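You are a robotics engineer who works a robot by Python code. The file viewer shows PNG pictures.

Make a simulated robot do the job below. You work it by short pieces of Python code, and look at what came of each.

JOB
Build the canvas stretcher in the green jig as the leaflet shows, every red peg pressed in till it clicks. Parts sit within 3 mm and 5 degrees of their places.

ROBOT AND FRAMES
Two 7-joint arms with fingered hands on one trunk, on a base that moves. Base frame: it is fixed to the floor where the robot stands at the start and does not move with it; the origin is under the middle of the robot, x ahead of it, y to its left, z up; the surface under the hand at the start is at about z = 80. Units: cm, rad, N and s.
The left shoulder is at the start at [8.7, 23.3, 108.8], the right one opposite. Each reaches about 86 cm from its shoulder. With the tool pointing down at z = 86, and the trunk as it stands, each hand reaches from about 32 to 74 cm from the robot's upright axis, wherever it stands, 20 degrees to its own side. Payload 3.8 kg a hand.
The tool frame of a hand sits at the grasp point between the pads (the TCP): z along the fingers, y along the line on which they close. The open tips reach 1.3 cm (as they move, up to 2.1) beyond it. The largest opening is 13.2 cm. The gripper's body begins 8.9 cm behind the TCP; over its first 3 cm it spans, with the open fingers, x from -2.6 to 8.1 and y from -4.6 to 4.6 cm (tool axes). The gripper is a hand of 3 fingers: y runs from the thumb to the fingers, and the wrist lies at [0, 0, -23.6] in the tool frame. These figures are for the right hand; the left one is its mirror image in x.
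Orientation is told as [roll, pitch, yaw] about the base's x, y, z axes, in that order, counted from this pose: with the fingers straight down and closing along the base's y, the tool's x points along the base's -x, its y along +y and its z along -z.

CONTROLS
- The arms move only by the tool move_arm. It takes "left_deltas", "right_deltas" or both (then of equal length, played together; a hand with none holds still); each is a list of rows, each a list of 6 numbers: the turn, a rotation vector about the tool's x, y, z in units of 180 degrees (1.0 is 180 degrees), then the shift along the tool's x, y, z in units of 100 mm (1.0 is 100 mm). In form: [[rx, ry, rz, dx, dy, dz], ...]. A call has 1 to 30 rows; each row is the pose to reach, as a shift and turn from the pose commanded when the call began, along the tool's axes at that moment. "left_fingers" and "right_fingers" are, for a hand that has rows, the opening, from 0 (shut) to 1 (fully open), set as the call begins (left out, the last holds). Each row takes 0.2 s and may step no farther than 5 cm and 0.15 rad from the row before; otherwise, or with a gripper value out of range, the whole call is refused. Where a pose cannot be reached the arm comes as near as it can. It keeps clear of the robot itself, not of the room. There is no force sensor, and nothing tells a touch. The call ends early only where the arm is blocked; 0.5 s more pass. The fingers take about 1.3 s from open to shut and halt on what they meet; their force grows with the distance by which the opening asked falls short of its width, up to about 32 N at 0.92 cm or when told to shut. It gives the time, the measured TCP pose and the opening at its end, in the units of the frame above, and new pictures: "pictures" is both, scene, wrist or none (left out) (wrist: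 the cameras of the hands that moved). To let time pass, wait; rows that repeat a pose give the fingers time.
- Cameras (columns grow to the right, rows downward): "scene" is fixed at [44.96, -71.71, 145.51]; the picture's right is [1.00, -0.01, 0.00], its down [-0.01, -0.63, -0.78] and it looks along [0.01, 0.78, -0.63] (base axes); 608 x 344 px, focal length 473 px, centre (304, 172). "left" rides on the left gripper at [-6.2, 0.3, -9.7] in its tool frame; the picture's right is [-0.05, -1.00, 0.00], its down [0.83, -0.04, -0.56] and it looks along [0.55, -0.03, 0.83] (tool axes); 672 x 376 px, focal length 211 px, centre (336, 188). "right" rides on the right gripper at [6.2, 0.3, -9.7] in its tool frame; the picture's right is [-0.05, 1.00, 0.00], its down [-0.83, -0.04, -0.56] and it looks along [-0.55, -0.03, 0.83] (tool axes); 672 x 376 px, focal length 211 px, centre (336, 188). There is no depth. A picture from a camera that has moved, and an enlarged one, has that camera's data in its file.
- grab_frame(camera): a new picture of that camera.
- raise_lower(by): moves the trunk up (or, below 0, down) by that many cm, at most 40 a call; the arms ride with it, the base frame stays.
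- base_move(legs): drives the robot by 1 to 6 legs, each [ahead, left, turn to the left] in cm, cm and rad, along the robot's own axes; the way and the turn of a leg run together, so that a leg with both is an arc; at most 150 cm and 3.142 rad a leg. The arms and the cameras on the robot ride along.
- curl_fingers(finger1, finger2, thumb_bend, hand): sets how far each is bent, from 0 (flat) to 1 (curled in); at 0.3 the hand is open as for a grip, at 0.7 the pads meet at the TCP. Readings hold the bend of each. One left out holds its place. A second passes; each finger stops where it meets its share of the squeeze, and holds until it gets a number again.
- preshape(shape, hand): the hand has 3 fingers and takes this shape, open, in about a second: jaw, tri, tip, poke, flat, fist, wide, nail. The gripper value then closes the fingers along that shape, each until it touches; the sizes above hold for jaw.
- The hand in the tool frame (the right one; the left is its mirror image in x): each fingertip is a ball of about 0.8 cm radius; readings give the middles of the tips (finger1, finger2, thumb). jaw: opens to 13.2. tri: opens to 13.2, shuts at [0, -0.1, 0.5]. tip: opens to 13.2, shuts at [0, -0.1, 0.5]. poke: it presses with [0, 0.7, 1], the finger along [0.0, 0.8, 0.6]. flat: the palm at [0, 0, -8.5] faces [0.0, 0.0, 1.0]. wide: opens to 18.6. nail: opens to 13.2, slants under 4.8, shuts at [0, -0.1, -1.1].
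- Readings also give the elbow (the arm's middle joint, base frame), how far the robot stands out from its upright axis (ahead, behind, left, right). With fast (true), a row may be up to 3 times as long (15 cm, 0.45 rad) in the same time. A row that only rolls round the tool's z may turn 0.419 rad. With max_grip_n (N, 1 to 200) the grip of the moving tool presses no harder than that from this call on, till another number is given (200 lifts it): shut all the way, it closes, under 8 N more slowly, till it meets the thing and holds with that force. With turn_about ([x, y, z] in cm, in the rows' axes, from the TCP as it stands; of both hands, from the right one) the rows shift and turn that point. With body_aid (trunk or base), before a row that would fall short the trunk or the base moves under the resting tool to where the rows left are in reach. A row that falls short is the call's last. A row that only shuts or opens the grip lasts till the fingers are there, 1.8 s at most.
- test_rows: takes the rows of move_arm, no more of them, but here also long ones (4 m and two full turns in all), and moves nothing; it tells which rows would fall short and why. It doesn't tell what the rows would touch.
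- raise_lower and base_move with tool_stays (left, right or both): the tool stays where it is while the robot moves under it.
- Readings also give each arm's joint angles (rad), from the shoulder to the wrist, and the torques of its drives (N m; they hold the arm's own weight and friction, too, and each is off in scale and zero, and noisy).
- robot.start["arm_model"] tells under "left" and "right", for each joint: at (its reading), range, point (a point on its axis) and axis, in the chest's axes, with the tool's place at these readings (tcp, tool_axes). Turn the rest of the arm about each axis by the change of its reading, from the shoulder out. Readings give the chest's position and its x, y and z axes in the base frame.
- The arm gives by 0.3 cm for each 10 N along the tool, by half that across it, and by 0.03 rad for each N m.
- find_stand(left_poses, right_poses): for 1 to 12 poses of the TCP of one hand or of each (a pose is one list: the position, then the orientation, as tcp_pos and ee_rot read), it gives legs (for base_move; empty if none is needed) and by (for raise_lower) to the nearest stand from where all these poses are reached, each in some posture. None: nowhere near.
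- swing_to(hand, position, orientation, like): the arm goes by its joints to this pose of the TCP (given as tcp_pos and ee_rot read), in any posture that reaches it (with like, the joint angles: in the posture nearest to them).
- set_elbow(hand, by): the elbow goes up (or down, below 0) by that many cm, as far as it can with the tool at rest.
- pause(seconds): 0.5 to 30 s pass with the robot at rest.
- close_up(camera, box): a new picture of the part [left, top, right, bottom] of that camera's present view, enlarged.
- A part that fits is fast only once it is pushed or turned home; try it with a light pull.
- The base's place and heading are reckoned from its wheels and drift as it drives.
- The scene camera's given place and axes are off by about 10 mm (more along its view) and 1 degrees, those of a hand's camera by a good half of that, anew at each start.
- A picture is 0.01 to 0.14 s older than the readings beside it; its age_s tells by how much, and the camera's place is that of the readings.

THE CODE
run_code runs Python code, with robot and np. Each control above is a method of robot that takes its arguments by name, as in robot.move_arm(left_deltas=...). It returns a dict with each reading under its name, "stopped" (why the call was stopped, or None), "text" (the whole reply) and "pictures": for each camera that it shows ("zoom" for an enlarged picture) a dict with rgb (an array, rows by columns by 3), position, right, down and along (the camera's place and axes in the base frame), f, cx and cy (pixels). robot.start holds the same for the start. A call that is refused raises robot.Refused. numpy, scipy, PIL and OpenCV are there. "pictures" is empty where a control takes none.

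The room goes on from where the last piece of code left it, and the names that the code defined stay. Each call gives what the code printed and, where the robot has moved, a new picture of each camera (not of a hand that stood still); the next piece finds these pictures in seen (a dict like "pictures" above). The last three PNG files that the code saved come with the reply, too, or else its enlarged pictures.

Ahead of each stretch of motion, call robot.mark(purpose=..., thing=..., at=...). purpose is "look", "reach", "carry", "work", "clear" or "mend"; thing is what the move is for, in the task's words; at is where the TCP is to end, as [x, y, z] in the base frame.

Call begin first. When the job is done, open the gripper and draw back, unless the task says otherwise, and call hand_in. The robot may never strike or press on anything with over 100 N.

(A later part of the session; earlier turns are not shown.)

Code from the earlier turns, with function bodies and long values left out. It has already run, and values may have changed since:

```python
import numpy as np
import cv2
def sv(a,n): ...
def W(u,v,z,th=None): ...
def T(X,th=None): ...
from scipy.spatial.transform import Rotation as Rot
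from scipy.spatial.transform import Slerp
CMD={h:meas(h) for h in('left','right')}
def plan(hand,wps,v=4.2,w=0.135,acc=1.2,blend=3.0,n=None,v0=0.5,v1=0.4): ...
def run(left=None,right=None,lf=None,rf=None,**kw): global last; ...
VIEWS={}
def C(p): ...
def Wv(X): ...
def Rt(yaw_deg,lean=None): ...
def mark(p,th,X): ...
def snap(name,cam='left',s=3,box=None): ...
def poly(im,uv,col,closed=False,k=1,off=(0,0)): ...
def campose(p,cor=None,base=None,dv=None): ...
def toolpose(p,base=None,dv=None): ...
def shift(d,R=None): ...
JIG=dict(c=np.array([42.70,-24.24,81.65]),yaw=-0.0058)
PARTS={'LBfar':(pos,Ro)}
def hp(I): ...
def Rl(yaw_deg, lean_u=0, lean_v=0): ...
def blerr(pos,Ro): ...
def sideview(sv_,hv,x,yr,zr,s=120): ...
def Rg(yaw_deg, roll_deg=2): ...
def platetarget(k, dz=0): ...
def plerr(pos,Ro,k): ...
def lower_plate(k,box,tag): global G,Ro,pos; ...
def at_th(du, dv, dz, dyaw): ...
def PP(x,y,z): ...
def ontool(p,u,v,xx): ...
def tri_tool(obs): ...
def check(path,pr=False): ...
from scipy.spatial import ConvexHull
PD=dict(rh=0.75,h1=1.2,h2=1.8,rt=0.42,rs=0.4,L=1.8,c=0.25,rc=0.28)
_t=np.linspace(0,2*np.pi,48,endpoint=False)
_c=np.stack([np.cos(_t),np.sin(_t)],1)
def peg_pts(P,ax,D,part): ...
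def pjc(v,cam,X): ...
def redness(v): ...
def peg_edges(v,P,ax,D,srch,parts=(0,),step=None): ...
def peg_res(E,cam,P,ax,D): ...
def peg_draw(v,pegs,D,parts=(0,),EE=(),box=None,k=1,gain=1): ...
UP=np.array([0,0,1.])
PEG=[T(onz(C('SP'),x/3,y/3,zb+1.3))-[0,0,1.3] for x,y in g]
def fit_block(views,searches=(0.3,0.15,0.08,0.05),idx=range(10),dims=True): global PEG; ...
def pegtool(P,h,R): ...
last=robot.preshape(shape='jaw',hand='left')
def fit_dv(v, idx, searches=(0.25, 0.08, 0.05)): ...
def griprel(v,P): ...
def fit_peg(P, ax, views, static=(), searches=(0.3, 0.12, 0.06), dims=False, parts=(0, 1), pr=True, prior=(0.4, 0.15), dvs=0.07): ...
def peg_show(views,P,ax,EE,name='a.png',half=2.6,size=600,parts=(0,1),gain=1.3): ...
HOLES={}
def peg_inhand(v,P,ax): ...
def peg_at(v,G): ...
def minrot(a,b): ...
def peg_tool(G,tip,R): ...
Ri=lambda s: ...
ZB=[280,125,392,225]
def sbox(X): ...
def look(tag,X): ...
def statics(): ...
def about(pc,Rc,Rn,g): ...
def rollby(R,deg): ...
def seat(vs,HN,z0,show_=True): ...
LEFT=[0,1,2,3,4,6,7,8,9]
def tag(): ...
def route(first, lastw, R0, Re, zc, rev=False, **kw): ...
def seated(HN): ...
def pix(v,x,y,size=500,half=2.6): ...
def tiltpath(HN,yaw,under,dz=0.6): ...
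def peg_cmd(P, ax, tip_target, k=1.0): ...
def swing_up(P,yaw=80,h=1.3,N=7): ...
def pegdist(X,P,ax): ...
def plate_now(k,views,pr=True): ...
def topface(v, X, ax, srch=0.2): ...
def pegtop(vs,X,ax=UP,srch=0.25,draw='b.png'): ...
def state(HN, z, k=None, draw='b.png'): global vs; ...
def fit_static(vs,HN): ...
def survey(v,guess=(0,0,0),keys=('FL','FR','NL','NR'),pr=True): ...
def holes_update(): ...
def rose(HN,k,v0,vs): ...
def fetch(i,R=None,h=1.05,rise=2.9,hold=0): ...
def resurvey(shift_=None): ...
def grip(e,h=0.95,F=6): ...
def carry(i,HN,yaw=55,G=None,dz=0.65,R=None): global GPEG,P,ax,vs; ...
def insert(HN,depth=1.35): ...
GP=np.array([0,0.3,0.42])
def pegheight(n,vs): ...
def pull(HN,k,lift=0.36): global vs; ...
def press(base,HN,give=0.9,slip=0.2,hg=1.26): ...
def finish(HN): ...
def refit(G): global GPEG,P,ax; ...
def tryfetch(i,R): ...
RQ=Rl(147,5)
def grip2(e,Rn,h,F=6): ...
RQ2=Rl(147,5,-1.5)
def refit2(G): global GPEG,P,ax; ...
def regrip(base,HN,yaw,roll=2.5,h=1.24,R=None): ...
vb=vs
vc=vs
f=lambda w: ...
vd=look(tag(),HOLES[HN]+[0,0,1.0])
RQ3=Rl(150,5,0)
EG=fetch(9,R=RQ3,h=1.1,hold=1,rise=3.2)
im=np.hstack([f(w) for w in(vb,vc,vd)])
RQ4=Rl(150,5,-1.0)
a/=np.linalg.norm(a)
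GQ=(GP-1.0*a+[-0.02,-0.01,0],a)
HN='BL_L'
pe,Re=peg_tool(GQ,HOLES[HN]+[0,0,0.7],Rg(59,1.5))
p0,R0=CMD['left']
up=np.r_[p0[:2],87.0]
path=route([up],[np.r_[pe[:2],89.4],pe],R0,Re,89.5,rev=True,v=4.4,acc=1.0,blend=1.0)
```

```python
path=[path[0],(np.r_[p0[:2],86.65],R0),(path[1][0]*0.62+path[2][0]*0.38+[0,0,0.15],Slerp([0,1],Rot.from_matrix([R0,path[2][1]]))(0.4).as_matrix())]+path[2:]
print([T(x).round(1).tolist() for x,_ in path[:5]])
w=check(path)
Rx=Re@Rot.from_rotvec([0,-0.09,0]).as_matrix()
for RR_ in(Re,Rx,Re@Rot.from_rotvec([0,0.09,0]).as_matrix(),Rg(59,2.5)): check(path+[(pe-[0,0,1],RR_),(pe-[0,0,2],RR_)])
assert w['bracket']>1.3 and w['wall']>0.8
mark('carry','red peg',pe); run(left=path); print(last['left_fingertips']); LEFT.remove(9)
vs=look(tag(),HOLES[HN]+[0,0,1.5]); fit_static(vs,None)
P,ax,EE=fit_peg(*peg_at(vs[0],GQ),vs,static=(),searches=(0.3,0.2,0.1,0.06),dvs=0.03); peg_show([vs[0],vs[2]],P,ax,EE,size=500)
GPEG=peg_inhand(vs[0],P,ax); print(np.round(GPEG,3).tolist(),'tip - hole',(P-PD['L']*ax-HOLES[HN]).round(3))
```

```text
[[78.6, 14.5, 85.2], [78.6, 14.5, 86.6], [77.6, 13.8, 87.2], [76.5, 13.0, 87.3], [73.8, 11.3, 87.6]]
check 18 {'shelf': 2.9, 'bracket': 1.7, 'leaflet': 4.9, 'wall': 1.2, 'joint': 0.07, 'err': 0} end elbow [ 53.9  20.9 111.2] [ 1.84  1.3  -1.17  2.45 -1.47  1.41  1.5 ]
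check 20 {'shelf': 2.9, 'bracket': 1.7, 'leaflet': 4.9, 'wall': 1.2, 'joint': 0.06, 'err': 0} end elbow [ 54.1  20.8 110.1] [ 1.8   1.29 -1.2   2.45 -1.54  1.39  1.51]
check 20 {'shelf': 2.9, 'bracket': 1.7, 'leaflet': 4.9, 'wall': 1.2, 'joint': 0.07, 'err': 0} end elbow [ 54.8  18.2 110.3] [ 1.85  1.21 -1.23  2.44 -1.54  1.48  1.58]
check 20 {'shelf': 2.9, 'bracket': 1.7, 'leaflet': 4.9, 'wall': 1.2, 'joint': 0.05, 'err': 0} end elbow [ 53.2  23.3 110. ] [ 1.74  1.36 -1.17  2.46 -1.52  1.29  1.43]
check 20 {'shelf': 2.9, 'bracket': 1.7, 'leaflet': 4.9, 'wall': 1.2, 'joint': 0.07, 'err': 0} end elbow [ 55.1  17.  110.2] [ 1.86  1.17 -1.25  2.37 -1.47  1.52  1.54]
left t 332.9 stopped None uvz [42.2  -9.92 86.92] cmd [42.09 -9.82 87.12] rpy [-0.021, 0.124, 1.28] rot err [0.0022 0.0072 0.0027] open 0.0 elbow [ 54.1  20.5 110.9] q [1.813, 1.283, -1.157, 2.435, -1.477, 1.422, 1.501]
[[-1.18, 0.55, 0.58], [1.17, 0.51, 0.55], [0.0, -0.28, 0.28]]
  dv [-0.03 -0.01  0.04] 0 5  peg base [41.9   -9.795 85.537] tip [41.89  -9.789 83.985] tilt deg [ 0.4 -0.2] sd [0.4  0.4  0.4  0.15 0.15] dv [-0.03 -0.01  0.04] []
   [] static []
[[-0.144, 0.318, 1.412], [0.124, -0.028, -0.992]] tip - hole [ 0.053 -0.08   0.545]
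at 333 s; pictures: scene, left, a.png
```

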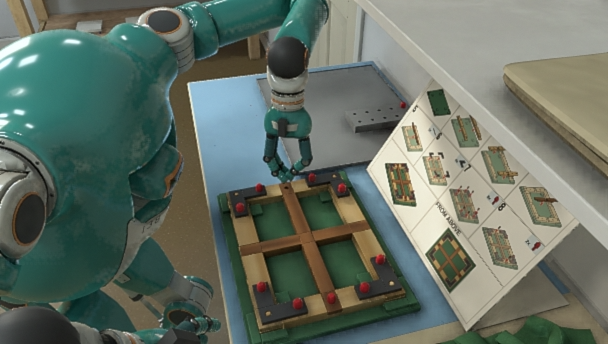

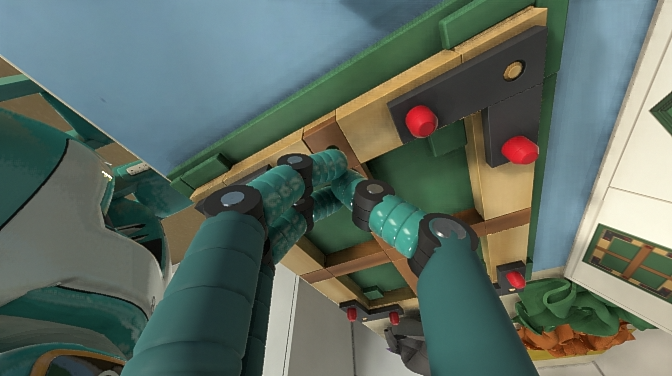

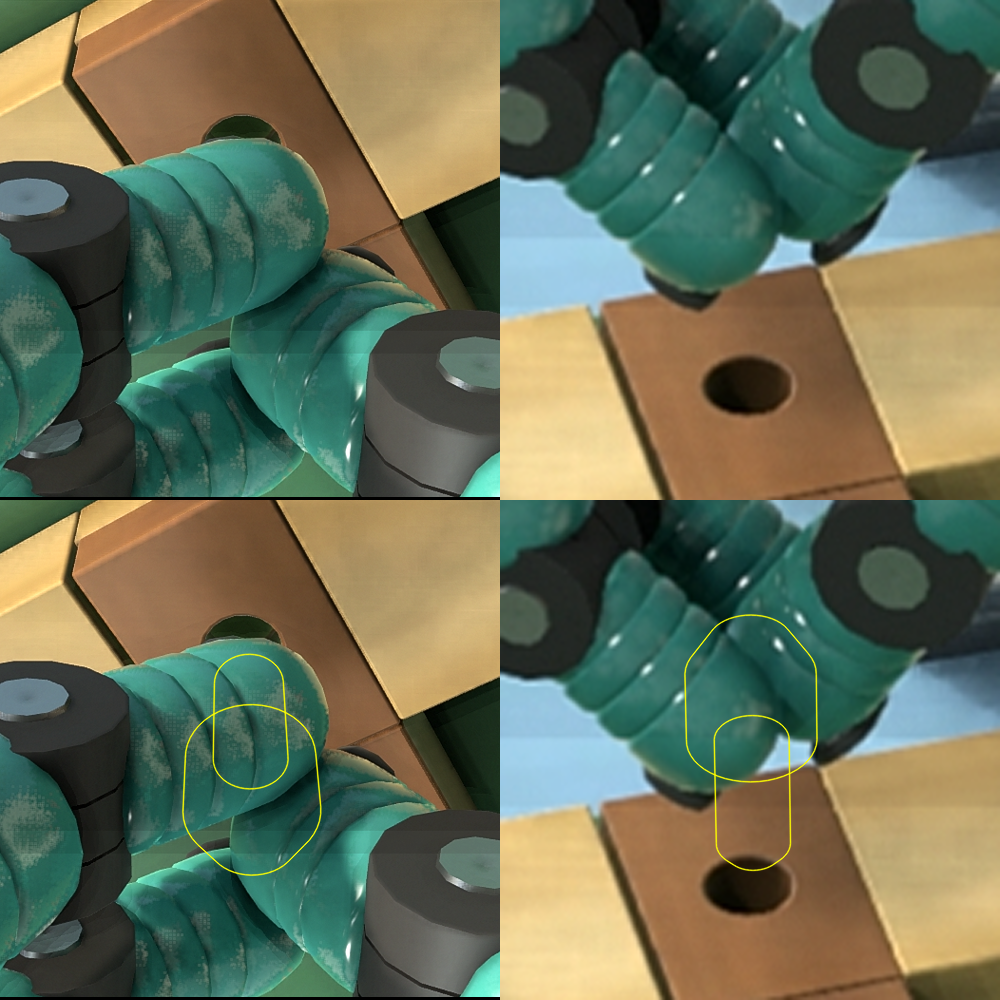

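```python
LEFT.append(9)
snap('SP9','scene',6,[370,85,430,135]); p=C('SP9'); im=VIEWS['SP9']['rgb'].copy()
uv=pjc('SP9',campose(VIEWS['SP9']),peg_pts(PEG[9],UP,PD,0)); hh=ConvexHull(uv)
big=cv2.resize(im,None,fx=2.5,fy=2.5,interpolation=cv2.INTER_CUBIC); b2=big.copy(); poly(b2,(uv[np.r_[hh.vertices,hh.vertices[0]]]+0.5)*2.5-0.5,(255,255,0))
sv(np.hstack([big,b2]),'a.png')
snap('SW5','scene',6,[210,160,440,344])
for n_ in('SL_F','F_L','SL_N','N_L'): pegheight(n_,[vs[0],vs[1],'SW5'])
```

```text
SL_F base - hole [-0.048  0.026  0.077] [-0.1 -1.4] [('L159', 60), ('SW5', 59)]
F_L base - hole [-0.009  0.027  0.056] [-0.2 -0.2] [('L159', 60), ('SW5', 60)]
SL_N base - hole [ 0.001 -0.029  0.052] [-0.1  0.2] [('SW5', 60)]
N_L base - hole [-0.021 -0.015  0.118] [0.6 1. ] [('SW5', 60)]
at 333 s; pictures: a.png
```

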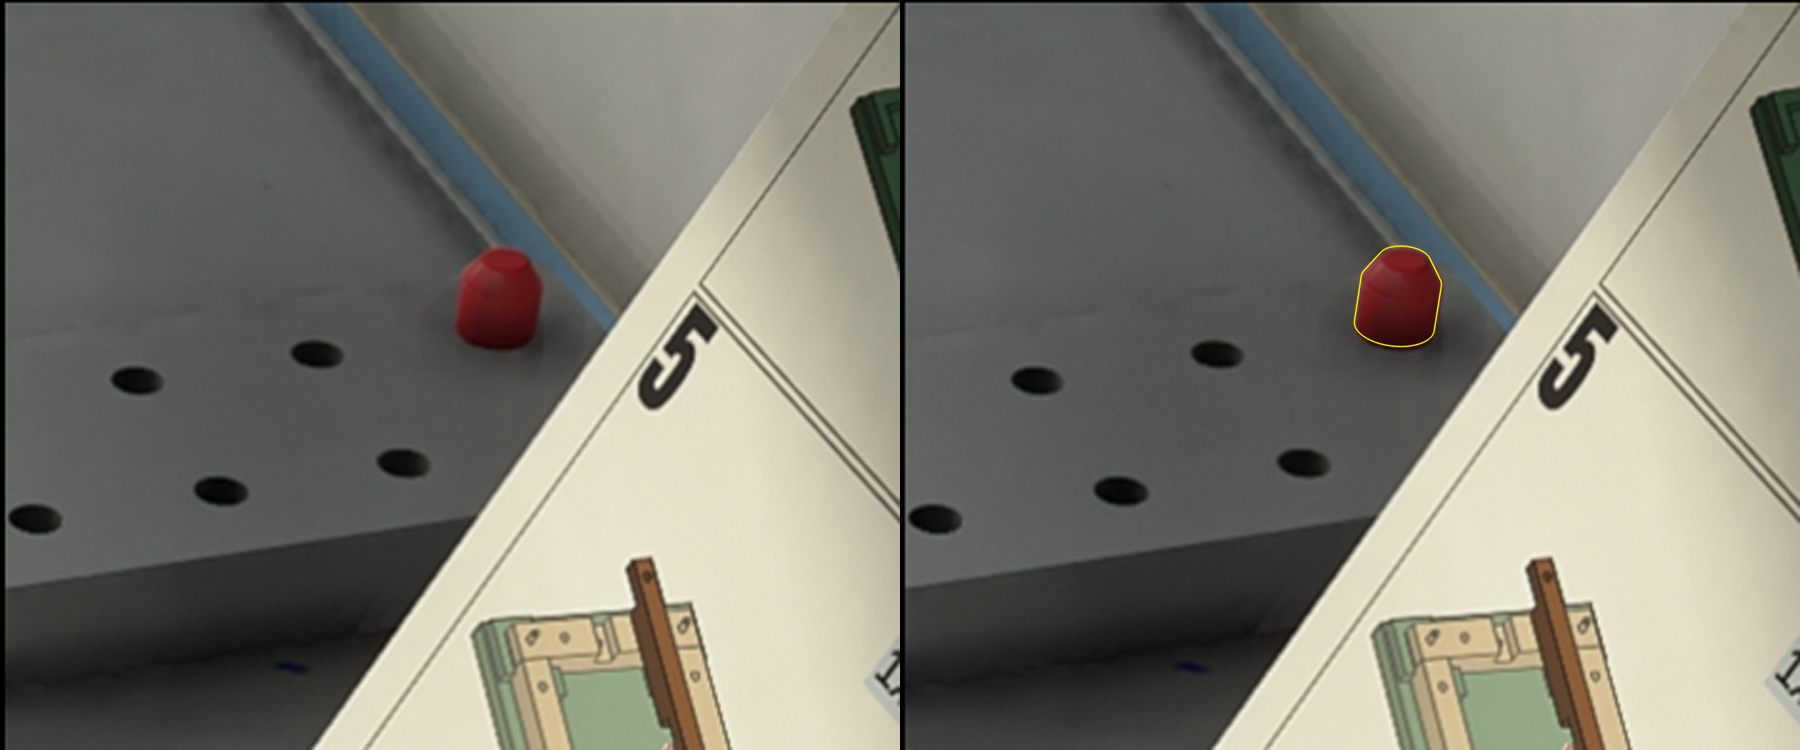

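```python
RQ5=Rl(153,3.6,-0.5)
p0,R0=CMD['left']; pe=pegtool(PEG[9]+[-0.1,0.04,0],1.08,RQ5)
sl=Slerp([0,1],Rot.from_matrix([R0,RQ5]))
path=plan('left',[(p0+W(0.8,0.6,1.8),R0),(Wv(np.array([58,2.0,88.4])),sl(0.48).as_matrix()),(pe+[0,0,2.3],RQ5),(pe,RQ5)],v=4.6,acc=1.1,blend=1.4)
w=check(path); print([T(x).round(1).tolist() for x,_ in path])
assert w['wall']>0.6 and w['bracket']>1.3 and w['leaflet']>2
mark('mend','red peg',pe); run(left=path,lf=2.0/13.2,max_grip_n=8)
n_=tag(); snap('L'+n_); EE=fit_dv('L'+n_,LEFT); EG=griprel('L'+n_,PEG[9])
sv(peg_draw('L'+n_,[(PEG[j],UP) for j in LEFT],PD,EE=EE,box=[600,300,1400,800],k=1.0)[0],'c.png')
```

```text
check 17 {'shelf': 3.3, 'bracket': 1.9, 'leaflet': 5.7, 'wall': 0.8, 'joint': 0.07, 'err': 0} end elbow [ 50.6  28.2 110.6] [ 1.65  1.53 -1.25  1.24 -1.43  1.41  1.67]
[[42.5, -9.5, 88.0], [43.5, -8.8, 88.9], [45.2, -7.5, 88.8], [47.5, -5.8, 88.8], [50.0, -3.9, 88.7], [52.5, -2.1, 88.6], [55.0, -0.2, 88.5], [57.5, 1.6, 88.4], [60.6, 3.5, 88.2], [63.7, 5.4, 87.9], [66.9, 7.3, 87.6], [70.0, 9.3, 87.4], [73.2, 11.2, 87.1], [76.0, 12.9, 86.8], [78.0, 14.1, 86.6], [78.6, 14.4, 85.2], [78.6, 14.4, 84.3]]
left t 336.6 stopped None uvz [78.67 14.38 84.18] cmd [78.61 14.45 84.32] rpy [-0.025, 0.055, 2.919] rot err [ 0.0052  0.0039 -0.0005] open 1.96 elbow [ 50.8  27.9 110.5] q [1.656, 1.52, -1.264, 1.227, -1.435, 1.408, 1.669]
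dv [-0.007  0.107  0.089] [(9, 60)]
grip point - peg base [-0.02  0.08  1.03] tips [[-1.75, -0.72, 0.8], [0.38, -1.79, 0.9], [1.01, 1.98, 1.07]] radial [1.9, 1.83, 2.22]
at 337 s; pictures: scene, left, c.png
```

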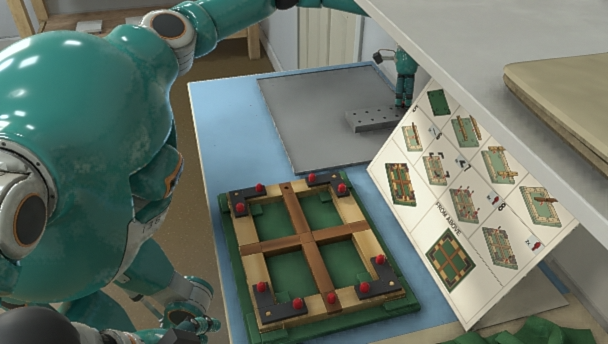

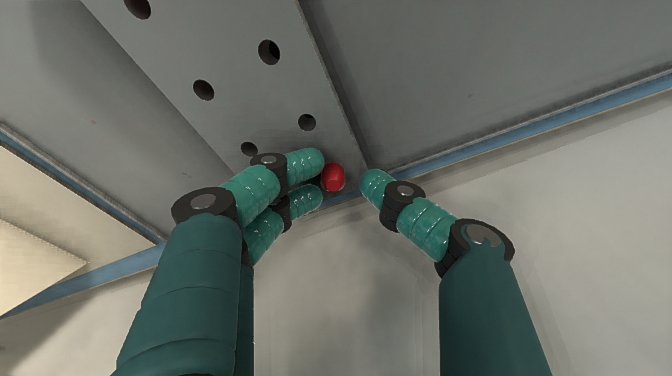

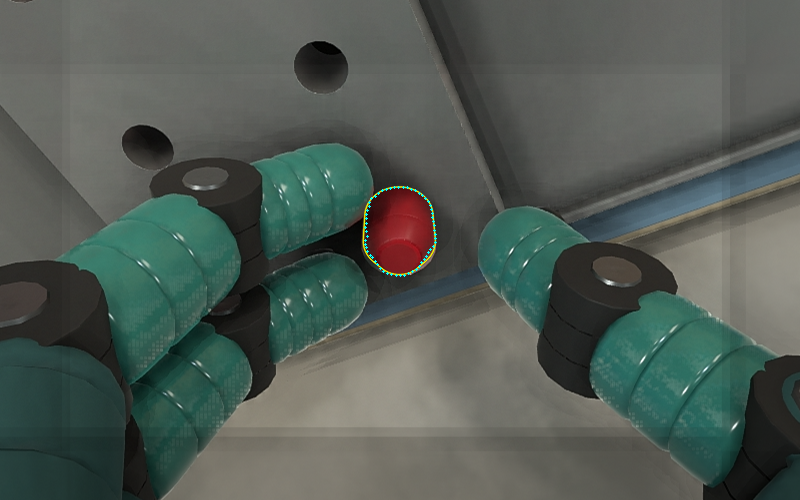

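```python
path=[shift((0.01,-0.05,0.0))]*4
mark('mend','red peg',path[-1][0]); run(left=path,lf=0,max_grip_n=6); print(last['left_fingertips'])
n_=tag(); snap('Z'+n_,'left',6,ZB); sv(np.clip(VIEWS['Z'+n_]['rgb']*1.4,0,255).astype(np.uint8),'c.png')
```

```text
left t 338.3 stopped None uvz [78.65 14.34 84.2 ] cmd [78.62 14.4  84.32] rpy [-0.024, 0.055, 2.918] rot err [ 0.0042  0.0041 -0.0015] open 0.47 elbow [ 50.8  27.9 110.5] q [1.656, 1.52, -1.264, 1.23, -1.436, 1.407, 1.67]
[[-1.22, 1.02, 0.51], [1.2, 1.06, 0.56], [-0.02, -1.09, 0.46]]
at 338 s; pictures: scene, left, c.png
```

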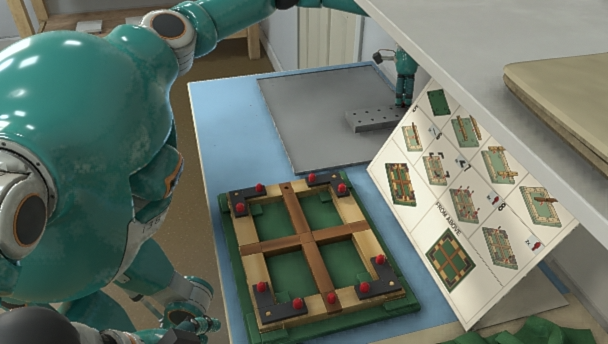

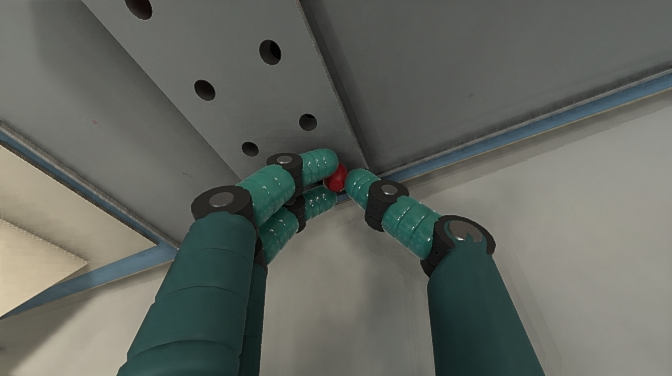

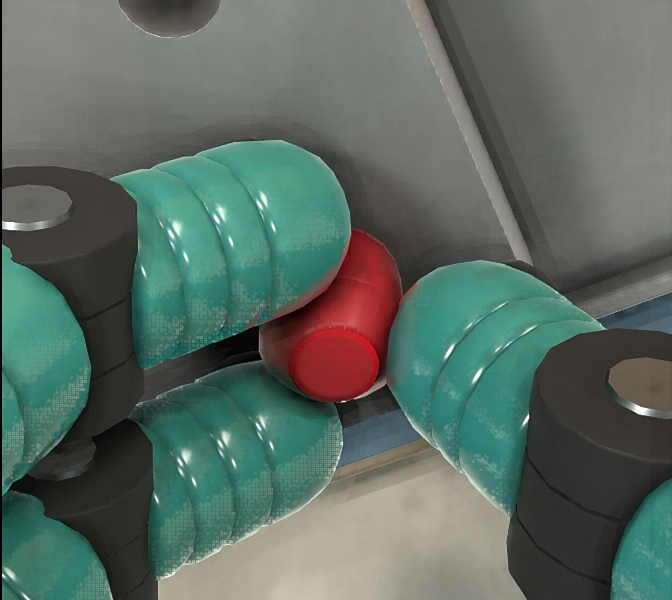

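```python
path=[shift((0,0,0.6)),shift((0,0,1.5)),shift((0,0,2.5))]
mark('carry','red peg',path[-1][0]); run(left=path); print(last['left_fingertips'])
n_=tag(); snap('Z'+n_,'left',6,ZB); sv(np.clip(VIEWS['Z'+n_]['rgb']*1.4,0,255).astype(np.uint8),'c.png')
```

```text
left t 339.3 stopped None uvz [78.73 14.32 86.63] cmd [78.62 14.4  86.82] rpy [-0.024, 0.055, 2.918] rot err [ 0.0042  0.0041 -0.0015] open 0.47 elbow [ 50.7  28.  111.6] q [1.698, 1.529, -1.246, 1.222, -1.44, 1.466, 1.667]
[[-1.22, 1.02, 0.51], [1.2, 1.06, 0.56], [0.0, -1.03, 0.36]]
at 339 s; pictures: scene, left, c.png
```

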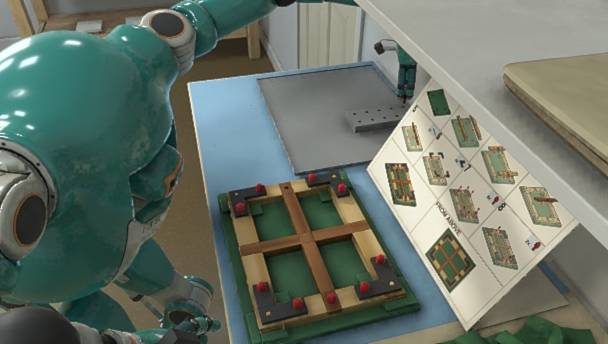

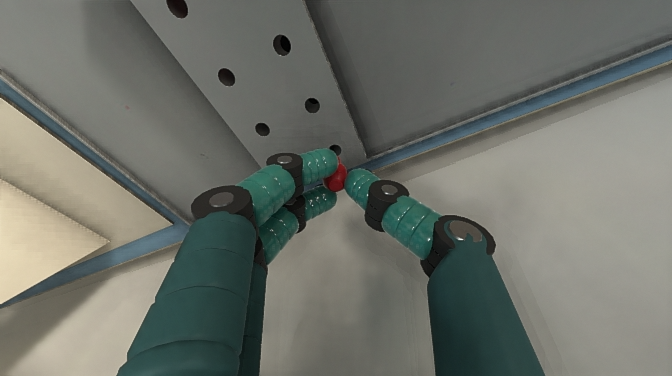

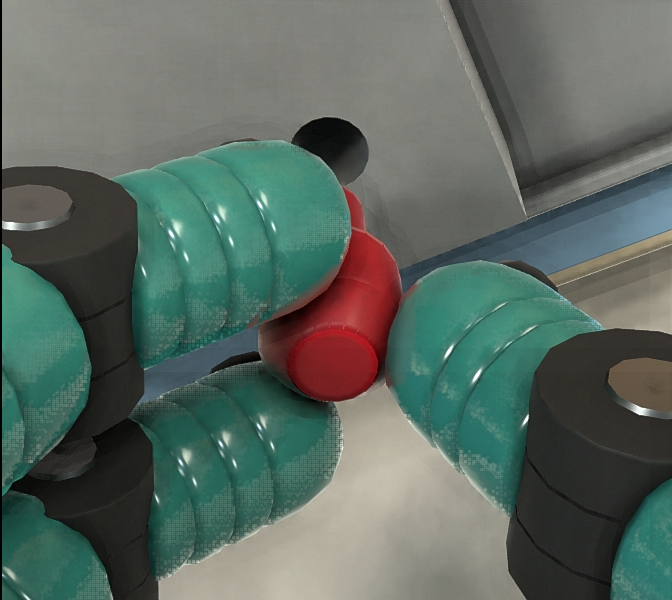

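```python
a=np.array([0.07,-0.02,-1.0]); a/=np.linalg.norm(a); GQ=(np.array([-0.07,0.24,1.42]),a)
HN='BL_L'
pe,Re=peg_tool(GQ,HOLES[HN]+[0,0,0.7],Rg(59,1.5))
p0,R0=CMD['left']; sl=Slerp([0,1],Rot.from_matrix([R0,Re]))
path=plan('left',[(Wv(np.array([58,1.5,89.2])),sl(0.55).as_matrix()),(np.r_[pe[:2],89.3],Re),(pe,Re)],v=4.4,acc=1.0,blend=1.5)
w=check(path); print([T(x).round(1).tolist() for x,_ in path]); assert w['bracket']>1.3 and w['wall']>0.6 and w['leaflet']>2
mark('carry','red peg',pe); run(left=path); print(last['left_fingertips']); LEFT.remove(9)
vs=look(tag(),HOLES[HN]+[0,0,1.5]); fit_static(vs,None)
P,ax,EE=fit_peg(*peg_at(vs[0],GQ),vs,static=(),searches=(0.3,0.2,0.1,0.06),dvs=0.03); peg_show([vs[0],vs[2]],P,ax,EE,size=500)
GPEG=peg_inhand(vs[0],P,ax); print(np.round(GPEG,3).tolist(),'tip - hole',(P-PD['L']*ax-HOLES[HN]).round(3))
```

```text
check 17 {'shelf': 3.1, 'bracket': 1.8, 'leaflet': 5.3, 'wall': 1.5, 'joint': 0.08, 'err': 0} end elbow [ 54.5  19.3 110.8] [ 1.84  1.25 -1.16  2.43 -1.47  1.48  1.54]
[[78.0, 14.0, 86.9], [76.7, 13.2, 87.0], [74.8, 12.0, 87.3], [72.2, 10.4, 87.6], [69.3, 8.6, 87.9], [66.4, 6.7, 88.2], [63.4, 4.9, 88.6], [60.5, 3.1, 88.9], [57.6, 1.2, 89.2], [54.8, -0.7, 89.2], [52.0, -2.7, 89.2], [49.3, -4.7, 89.3], [46.5, -6.6, 89.3], [44.2, -8.3, 89.3], [42.5, -9.5, 89.2], [42.0, -9.8, 87.9], [42.0, -9.8, 87.1]]
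left t 343.2 stopped None uvz [42.02 -9.91 86.91] cmd [42.03 -9.79 87.12] rpy [-0.013, 0.07, 1.28] rot err [0.0019 0.0067 0.0014] open 0.48 elbow [ 54.7  19.  110.7] q [1.861, 1.241, -1.18, 2.424, -1.463, 1.475, 1.539]
[[-1.22, 1.02, 0.51], [1.19, 0.89, 0.45], [0.09, -1.12, 0.35]]
  dv [-0.02  0.03  0.09] 0 5  peg base [41.715 -9.82  85.614] tip [41.637 -9.838 84.064] tilt deg [2.9 0.7] sd [0.009 0.024 0.025 0.009 0.015] dv [-0.02  0.03  0.09] []
   [('Z163', 0, 27, 0.019), ('L163', 0, 29, 0.013), ('S163', 0, 14, 0.027), ('S163', 1, 36, 0.005)] static []
[[0.005, 0.3, 1.39], [0.034, -0.05, -0.998]] tip - hole [-0.2   -0.129  0.624]
at 343 s; pictures: scene, left, a.png
```

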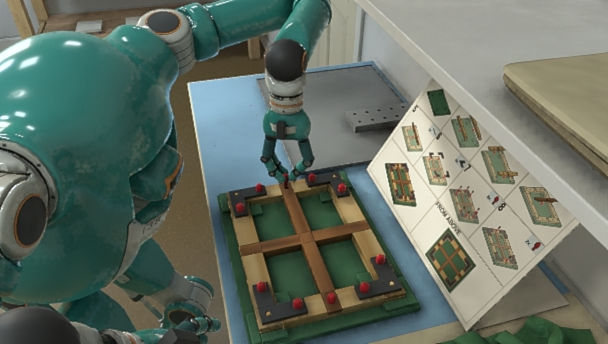

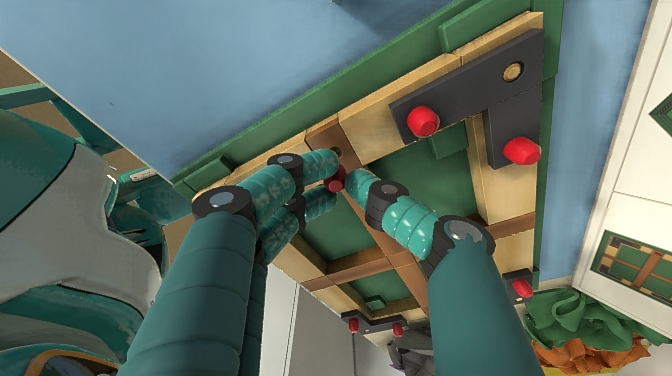

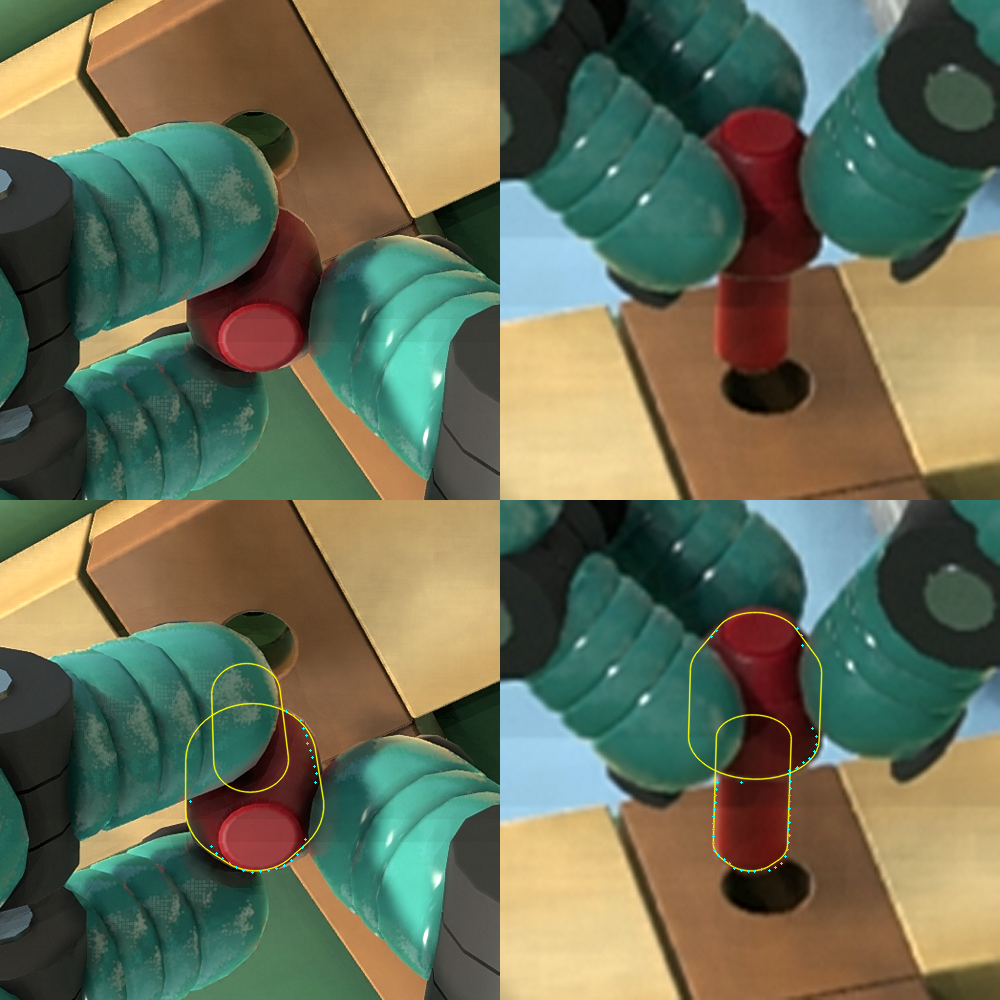

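```python
X,err=pegtop(vs,P+1.385*ax,srch=0.2,draw='b.png'); print('top',(X-(P+1.385*ax)).round(3),err)
p=C(vs[0]); im=VIEWS[vs[0]]['rgb'].copy(); cam=campose(VIEWS[vs[0]])
for z in(0,-0.9): poly(im,pjc(vs[0],cam,HOLES[HN]+[0,0,z]+0.467*np.c_[_c,0*_t]),(255,0,255) if z==0 else (0,255,255))
sv(cv2.resize(im[50:450,150:550],None,fx=2,fy=2,interpolation=cv2.INTER_CUBIC),'c.png')
for a0 in([0.05,0.05],[0.05,-0.05],[0.05,0.1]):
    a_=np.r_[a0,1.0]; a_/=np.linalg.norm(a_)
    fit_peg(X-1.385*a_,a_,vs,static=(),searches=(0.15,0.1,0.06),dvs=0.01)
```

```text
top [0.014 0.004 0.015] 1.3
peg base [41.717 -9.822 85.62 ] tip [41.635 -9.847 84.07 ] tilt deg [3.  0.9] sd [0.006 0.011 0.015 0.007 0.013] dv [-0.02  0.03  0.09] []
   [('Z163', 0, 27, 0.019), ('L163', 0, 29, 0.012), ('S163', 0, 15, 0.025), ('S163', 1, 37, 0.005)] static []
peg base [41.716 -9.821 85.616] tip [41.636 -9.841 84.065] tilt deg [3.  0.7] sd [0.007 0.011 0.016 0.007 0.014] dv [-0.02  0.03  0.09] []
   [('Z163', 0, 28, 0.021), ('L163', 0, 30, 0.014), ('S163', 0, 16, 0.028), ('S163', 1, 37, 0.006)] static []
peg base [41.716 -9.822 85.62 ] tip [41.635 -9.848 84.07 ] tilt deg [3. 1.] sd [0.006 0.011 0.015 0.007 0.013] dv [-0.02  0.03  0.09] []
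   [('Z163', 0, 27, 0.02), ('L163', 0, 29, 0.013), ('S163', 0, 15, 0.025), ('S163', 1, 37, 0.005)] static []
at 343 s; pictures: b.png, c.png
```

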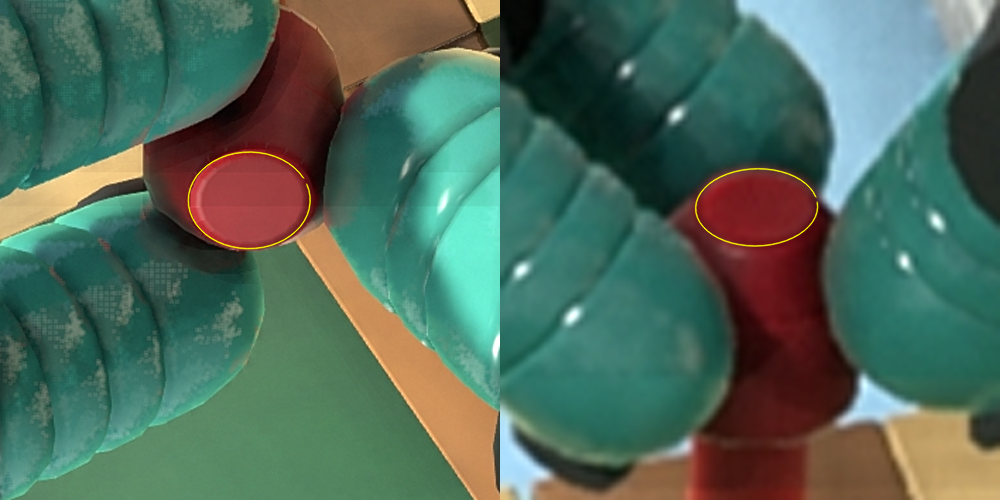

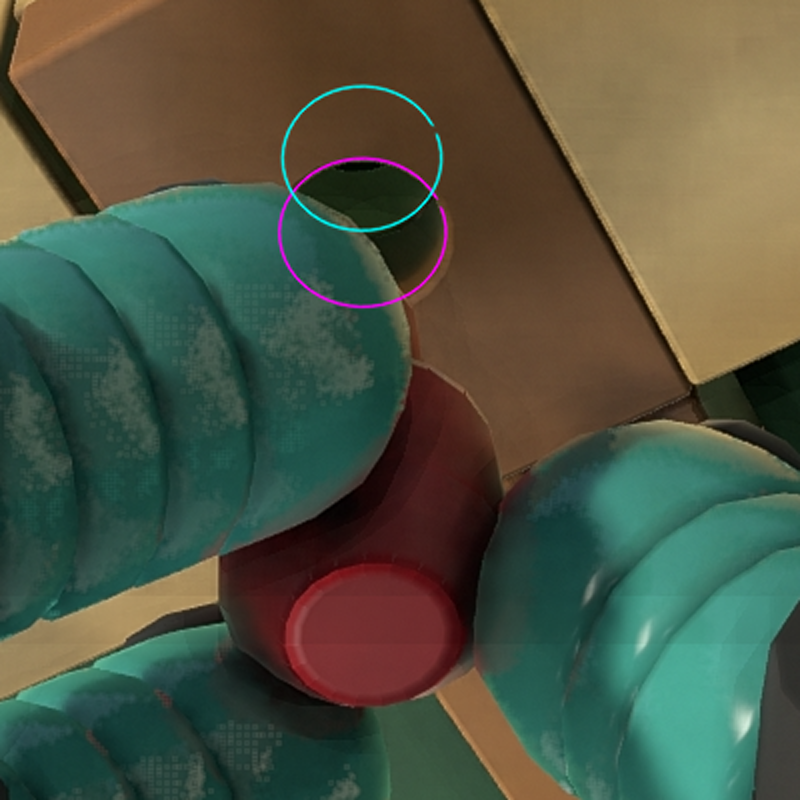

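```python
base=insert(HN,depth=1.35)
```

```text
left t 344.5 stopped None uvz [42.08 -9.86 85.21] cmd [42.09 -9.69 85.16] rpy [-0.051, 0.036, 1.279] rot err [ 0.0045 -0.0026  0.0026] open 0.45 elbow [ 54.8  18.4 110.3] q [1.838, 1.211, -1.215, 2.454, -1.56, 1.487, 1.59]
[[-1.13, 0.88, 0.42], [1.16, 0.94, 0.42], [0.02, -0.97, 0.42]]
  dv [-0.03  0.11  0.11] 0 5  proud [0.024 0.035 0.587] px 0.4 give 0.16 tips over the seat [1.37, 1.45, 1.51] grip point [-0.01  0.1   1.44]
at 345 s; pictures: scene, left, b.png
```

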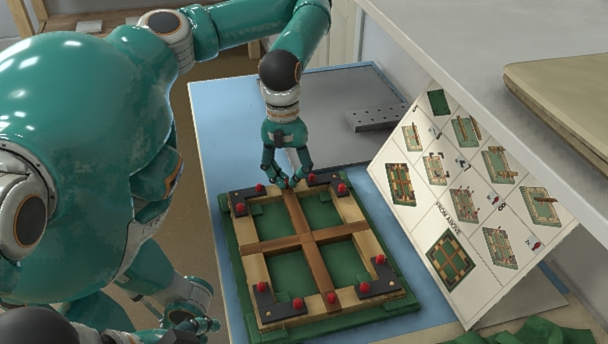

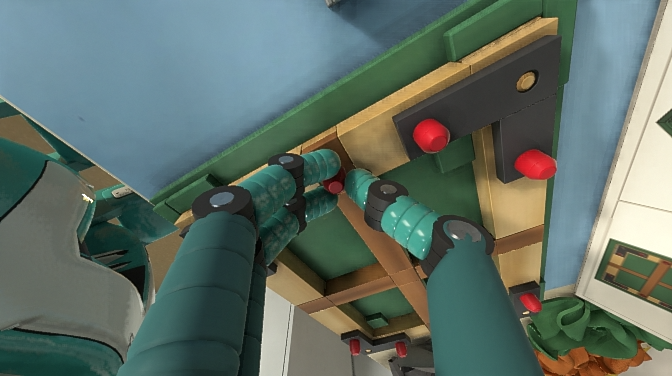

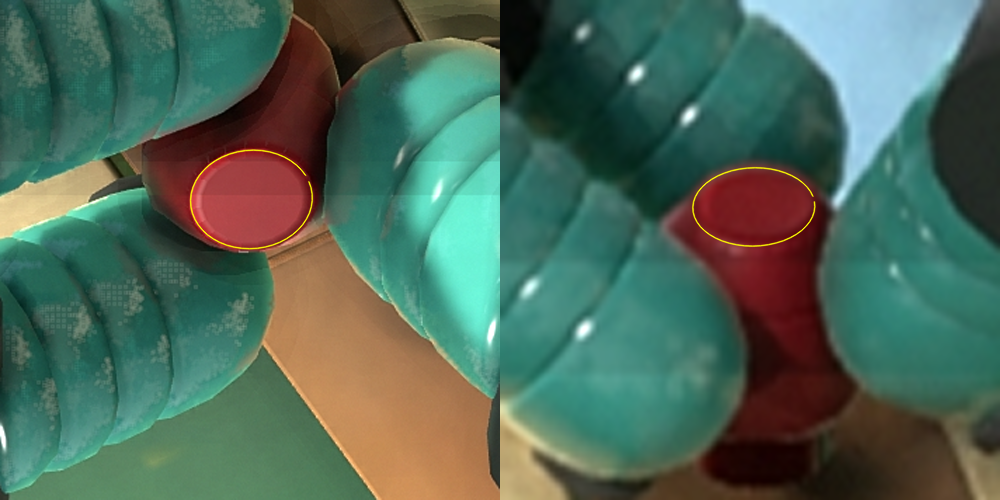

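```python
base=regrip(base,HN,59,h=1.32)
```

```text
left t 345.6 stopped None uvz [42.06 -9.87 85.67] cmd [42.03 -9.77 85.88] rpy [0.045, -0.005, 1.28] rot err [ 0.0052 -0.0001  0.0003] open 1.39 elbow [ 55.4  16.8 110.2] q [1.866, 1.166, -1.218, 2.365, -1.449, 1.543, 1.548]
  dv [-0.06  0.06  0.17] 0 5  proud [0.01  0.028 0.572] px 1.3 give -0.04 tips over the seat [1.99, 1.87, 1.95] grip point [-0.1   0.07  2.  ]
at 346 s; pictures: scene, left, b.png
```

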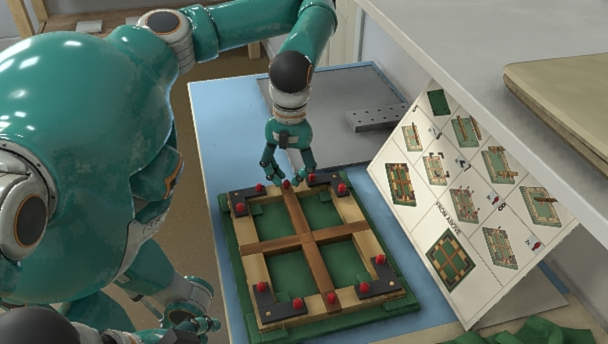

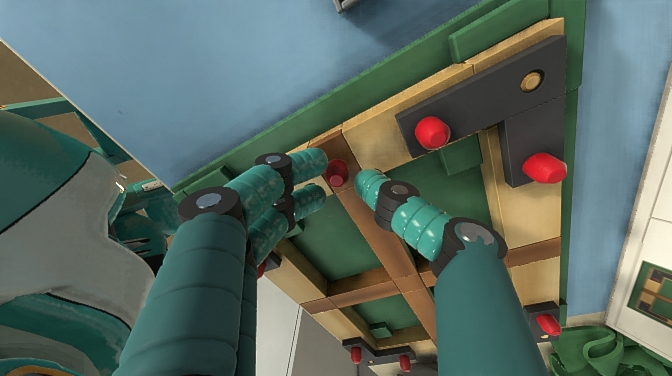

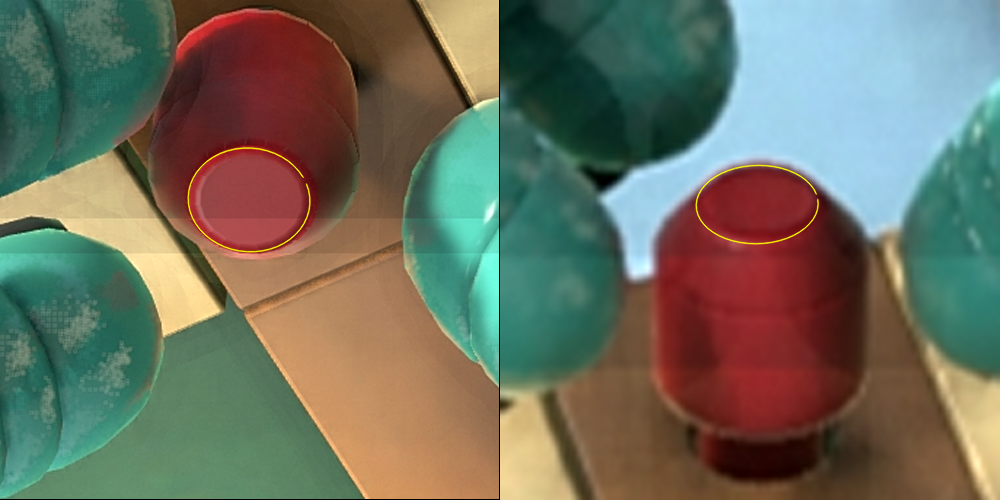

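```python
base=press(base,HN,give=0.95,hg=1.3); pegheight(HN,vs)
```

```text
left t 347.3 stopped None uvz [ 42.1  -10.04  84.72] cmd [42.03 -9.77 84.  ] rpy [0.037, -0.003, 1.279] rot err [ 0.001  -0.0072 -0.0008] open 0.4 elbow [ 55.2  16.9 109.8] q [1.857, 1.161, -1.25, 2.363, -1.489, 1.518, 1.546]
[[-1.16, 1.01, 0.48], [1.23, 0.83, 0.48], [0.08, -0.91, 0.31]] [ 5.5  1.4  0.3 -0.7 -0.1 -0.3  0. ]
  dv [0.03 0.08 0.01] 0 5  proud [-0.017 -0.01   0.05 ] px 2.7 give 0.74 tips over the seat [0.85, 0.84, 0.95] grip point [ 0.04 -0.09  0.88]
BL_L base - hole [-0.007  0.013  0.048] [-0.2 -1.7] [('L166', 21), ('S166', 12)]
at 347 s; pictures: scene, left, b.png
```

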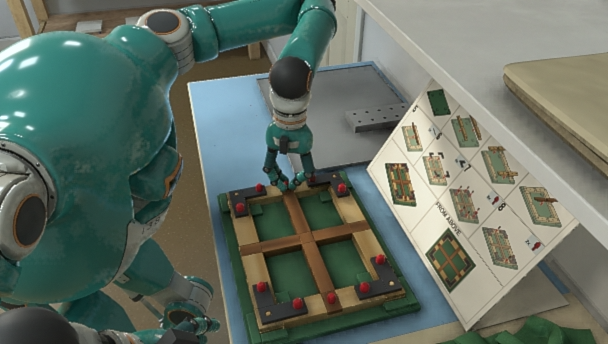

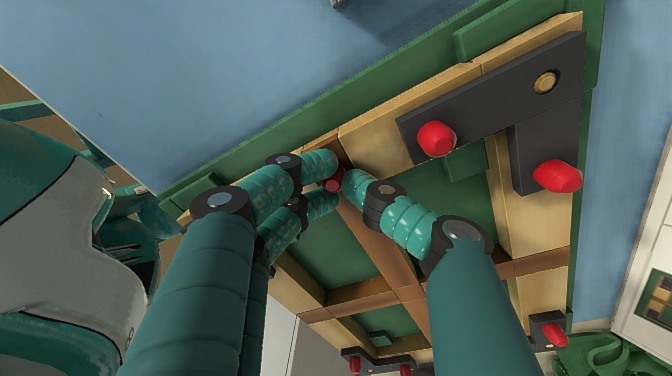

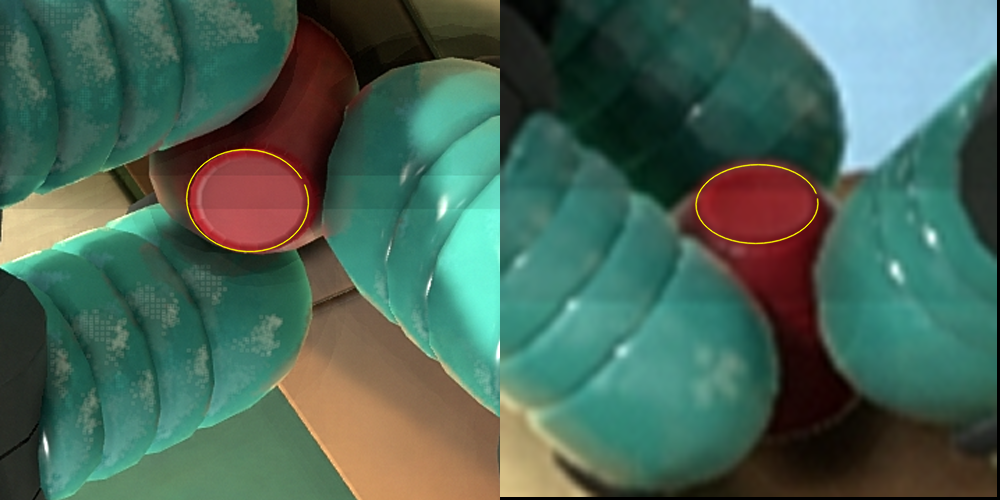

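```python
t,R=toolpose(VIEWS[vs[0]]); g=(t-CMD['left'][0])[2]+0.45; v0=vs
path=[shift((0,0,g*0.6)),shift((0,0,g))]
mark('work','red peg',path[-1][0]); run(left=path); print(last['left_fingertips'])
base=state(HN,0.15); pegheight(HN,vs)
print({k:np.round(v,2).tolist() for k,v in HOLES.items()}); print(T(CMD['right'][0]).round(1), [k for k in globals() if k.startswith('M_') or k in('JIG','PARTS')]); print(JIG); print({k:(np.round(v[0],2).tolist(),round(float(np.arctan2(v[1][1,0],v[1][0,0])),3)) for k,v in PARTS.items()})
```

```text
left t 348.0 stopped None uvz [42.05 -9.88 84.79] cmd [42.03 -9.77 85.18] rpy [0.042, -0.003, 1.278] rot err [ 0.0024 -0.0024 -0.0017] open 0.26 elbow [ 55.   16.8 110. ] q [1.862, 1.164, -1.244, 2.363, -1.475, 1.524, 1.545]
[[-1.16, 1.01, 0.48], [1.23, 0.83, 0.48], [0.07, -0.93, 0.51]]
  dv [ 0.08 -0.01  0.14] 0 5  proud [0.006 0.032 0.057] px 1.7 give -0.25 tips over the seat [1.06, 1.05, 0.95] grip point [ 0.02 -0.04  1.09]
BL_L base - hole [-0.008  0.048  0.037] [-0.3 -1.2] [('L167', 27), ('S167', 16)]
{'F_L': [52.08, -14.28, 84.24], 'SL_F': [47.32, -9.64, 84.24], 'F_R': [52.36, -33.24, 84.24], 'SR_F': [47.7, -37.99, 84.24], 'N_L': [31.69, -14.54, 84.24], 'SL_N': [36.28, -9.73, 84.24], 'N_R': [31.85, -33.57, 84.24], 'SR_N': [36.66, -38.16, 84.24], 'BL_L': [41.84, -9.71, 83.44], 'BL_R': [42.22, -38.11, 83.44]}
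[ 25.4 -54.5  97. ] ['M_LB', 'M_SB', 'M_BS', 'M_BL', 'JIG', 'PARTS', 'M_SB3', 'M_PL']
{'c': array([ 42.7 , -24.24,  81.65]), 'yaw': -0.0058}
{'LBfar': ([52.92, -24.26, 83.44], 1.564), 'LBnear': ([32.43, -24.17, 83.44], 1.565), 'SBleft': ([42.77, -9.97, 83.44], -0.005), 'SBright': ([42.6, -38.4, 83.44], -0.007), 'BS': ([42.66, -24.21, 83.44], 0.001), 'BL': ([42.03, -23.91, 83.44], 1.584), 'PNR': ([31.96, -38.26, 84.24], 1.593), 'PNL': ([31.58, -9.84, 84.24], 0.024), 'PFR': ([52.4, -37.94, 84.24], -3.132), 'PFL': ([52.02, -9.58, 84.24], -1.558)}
at 348 s; pictures: scene, b.png
```

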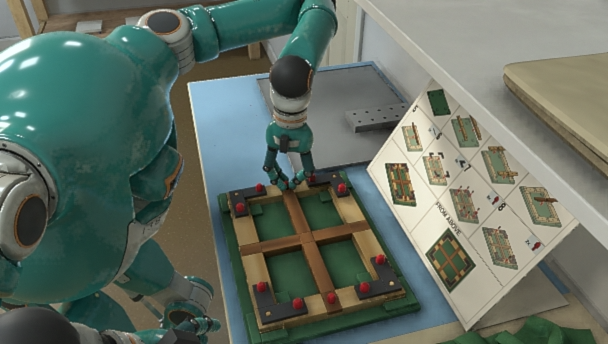

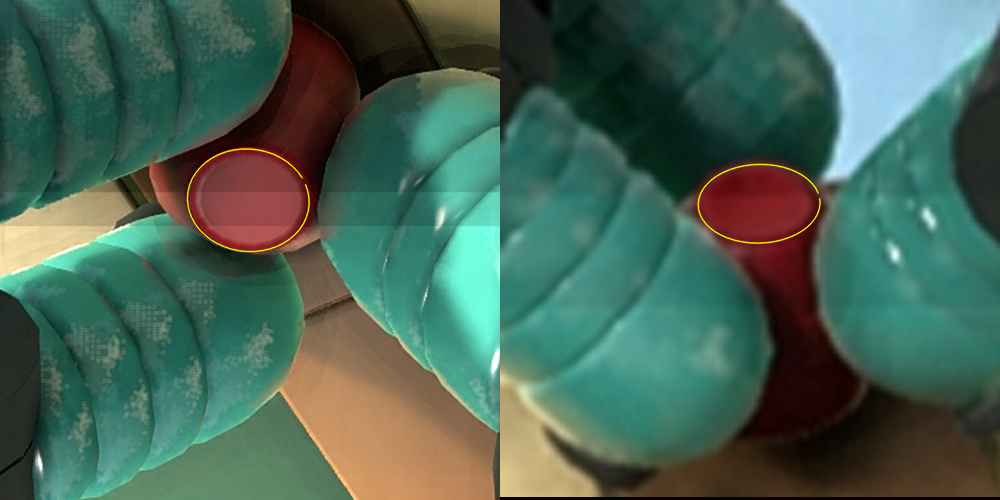

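```python
finish(HN)
p0,R0=CMD['left']; Re=Rt(50); pe=Wv(np.array([48.5,6.0,92.0]))
path=[(p0,R0)]+plan('left',[(p0+[0,0,4.0],R0),(pe,Re)],v=4.2,acc=1.1,blend=2.0)
w=check(path); print([T(x).round(1).tolist() for x,_ in path]); assert w['shelf']>1.0 and w['leaflet']>2 and w['err']<0.15
mark('clear','red peg',pe); run(left=path,lf=4.0/13.2)
n=resurvey(); snap('LE'); sv(VIEWS['LE']['rgb'][500:,600:1500].copy(),'c.png')
```

```text
check 9 {'shelf': 2.1, 'bracket': 8.1, 'leaflet': 12.9, 'wall': 24.1, 'joint': 0.05, 'err': 0} end elbow [ 42.5  35.3 116.9] [ 1.8   1.9  -1.1   2.44 -1.23  1.5   0.76]
[[42.0, -9.8, 85.2], [42.0, -9.8, 86.2], [42.1, -9.6, 88.3], [43.2, -7.0, 89.7], [44.7, -3.3, 90.3], [46.2, 0.4, 91.0], [47.4, 3.3, 91.5], [48.1, 5.1, 91.8], [48.5, 6.0, 92.0]]
left t 351.3 stopped None uvz [48.65  6.04 91.94] cmd [48.5  6.  92. ] rpy [0.005, -0.003, 1.12] rot err [ 0.0049  0.0032 -0.0027] open 4.05 elbow [ 42.7  35.2 116.6] q [1.772, 1.888, -1.077, 2.433, -1.236, 1.503, 0.764]
moved [('FL', [0.02, 0.03], 0.001), ('FR', [0.0, -0.0], -0.0), ('NL', [0.02, 0.02], -0.001), ('NR', [0.0, 0.0], 0.0), ('BL', [-0.0, -0.0], 0.001)]
pegs (a flush one reads z 0.065) [('F_L', [-0.02, 0.01, 0.04]), ('SL_F', [-0.03, 0.01, 0.06]), ('F_R', [-0.01, 0.01, 0.03]), ('SR_F', [-0.02, 0.01, 0.06]), ('N_L', [-0.02, -0.0, 0.09]), ('SL_N', [0.01, -0.0, 0.04]), ('N_R', [0.04, -0.01, 0.13]), ('SR_N', [-0.02, 0.0, 0.13]), ('BL_L', [-0.01, 0.0, 0.11]), ('BL_R', [-0.07, 0.03, 0.11])]
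at 351 s; pictures: scene, left, a.png, c.png
```

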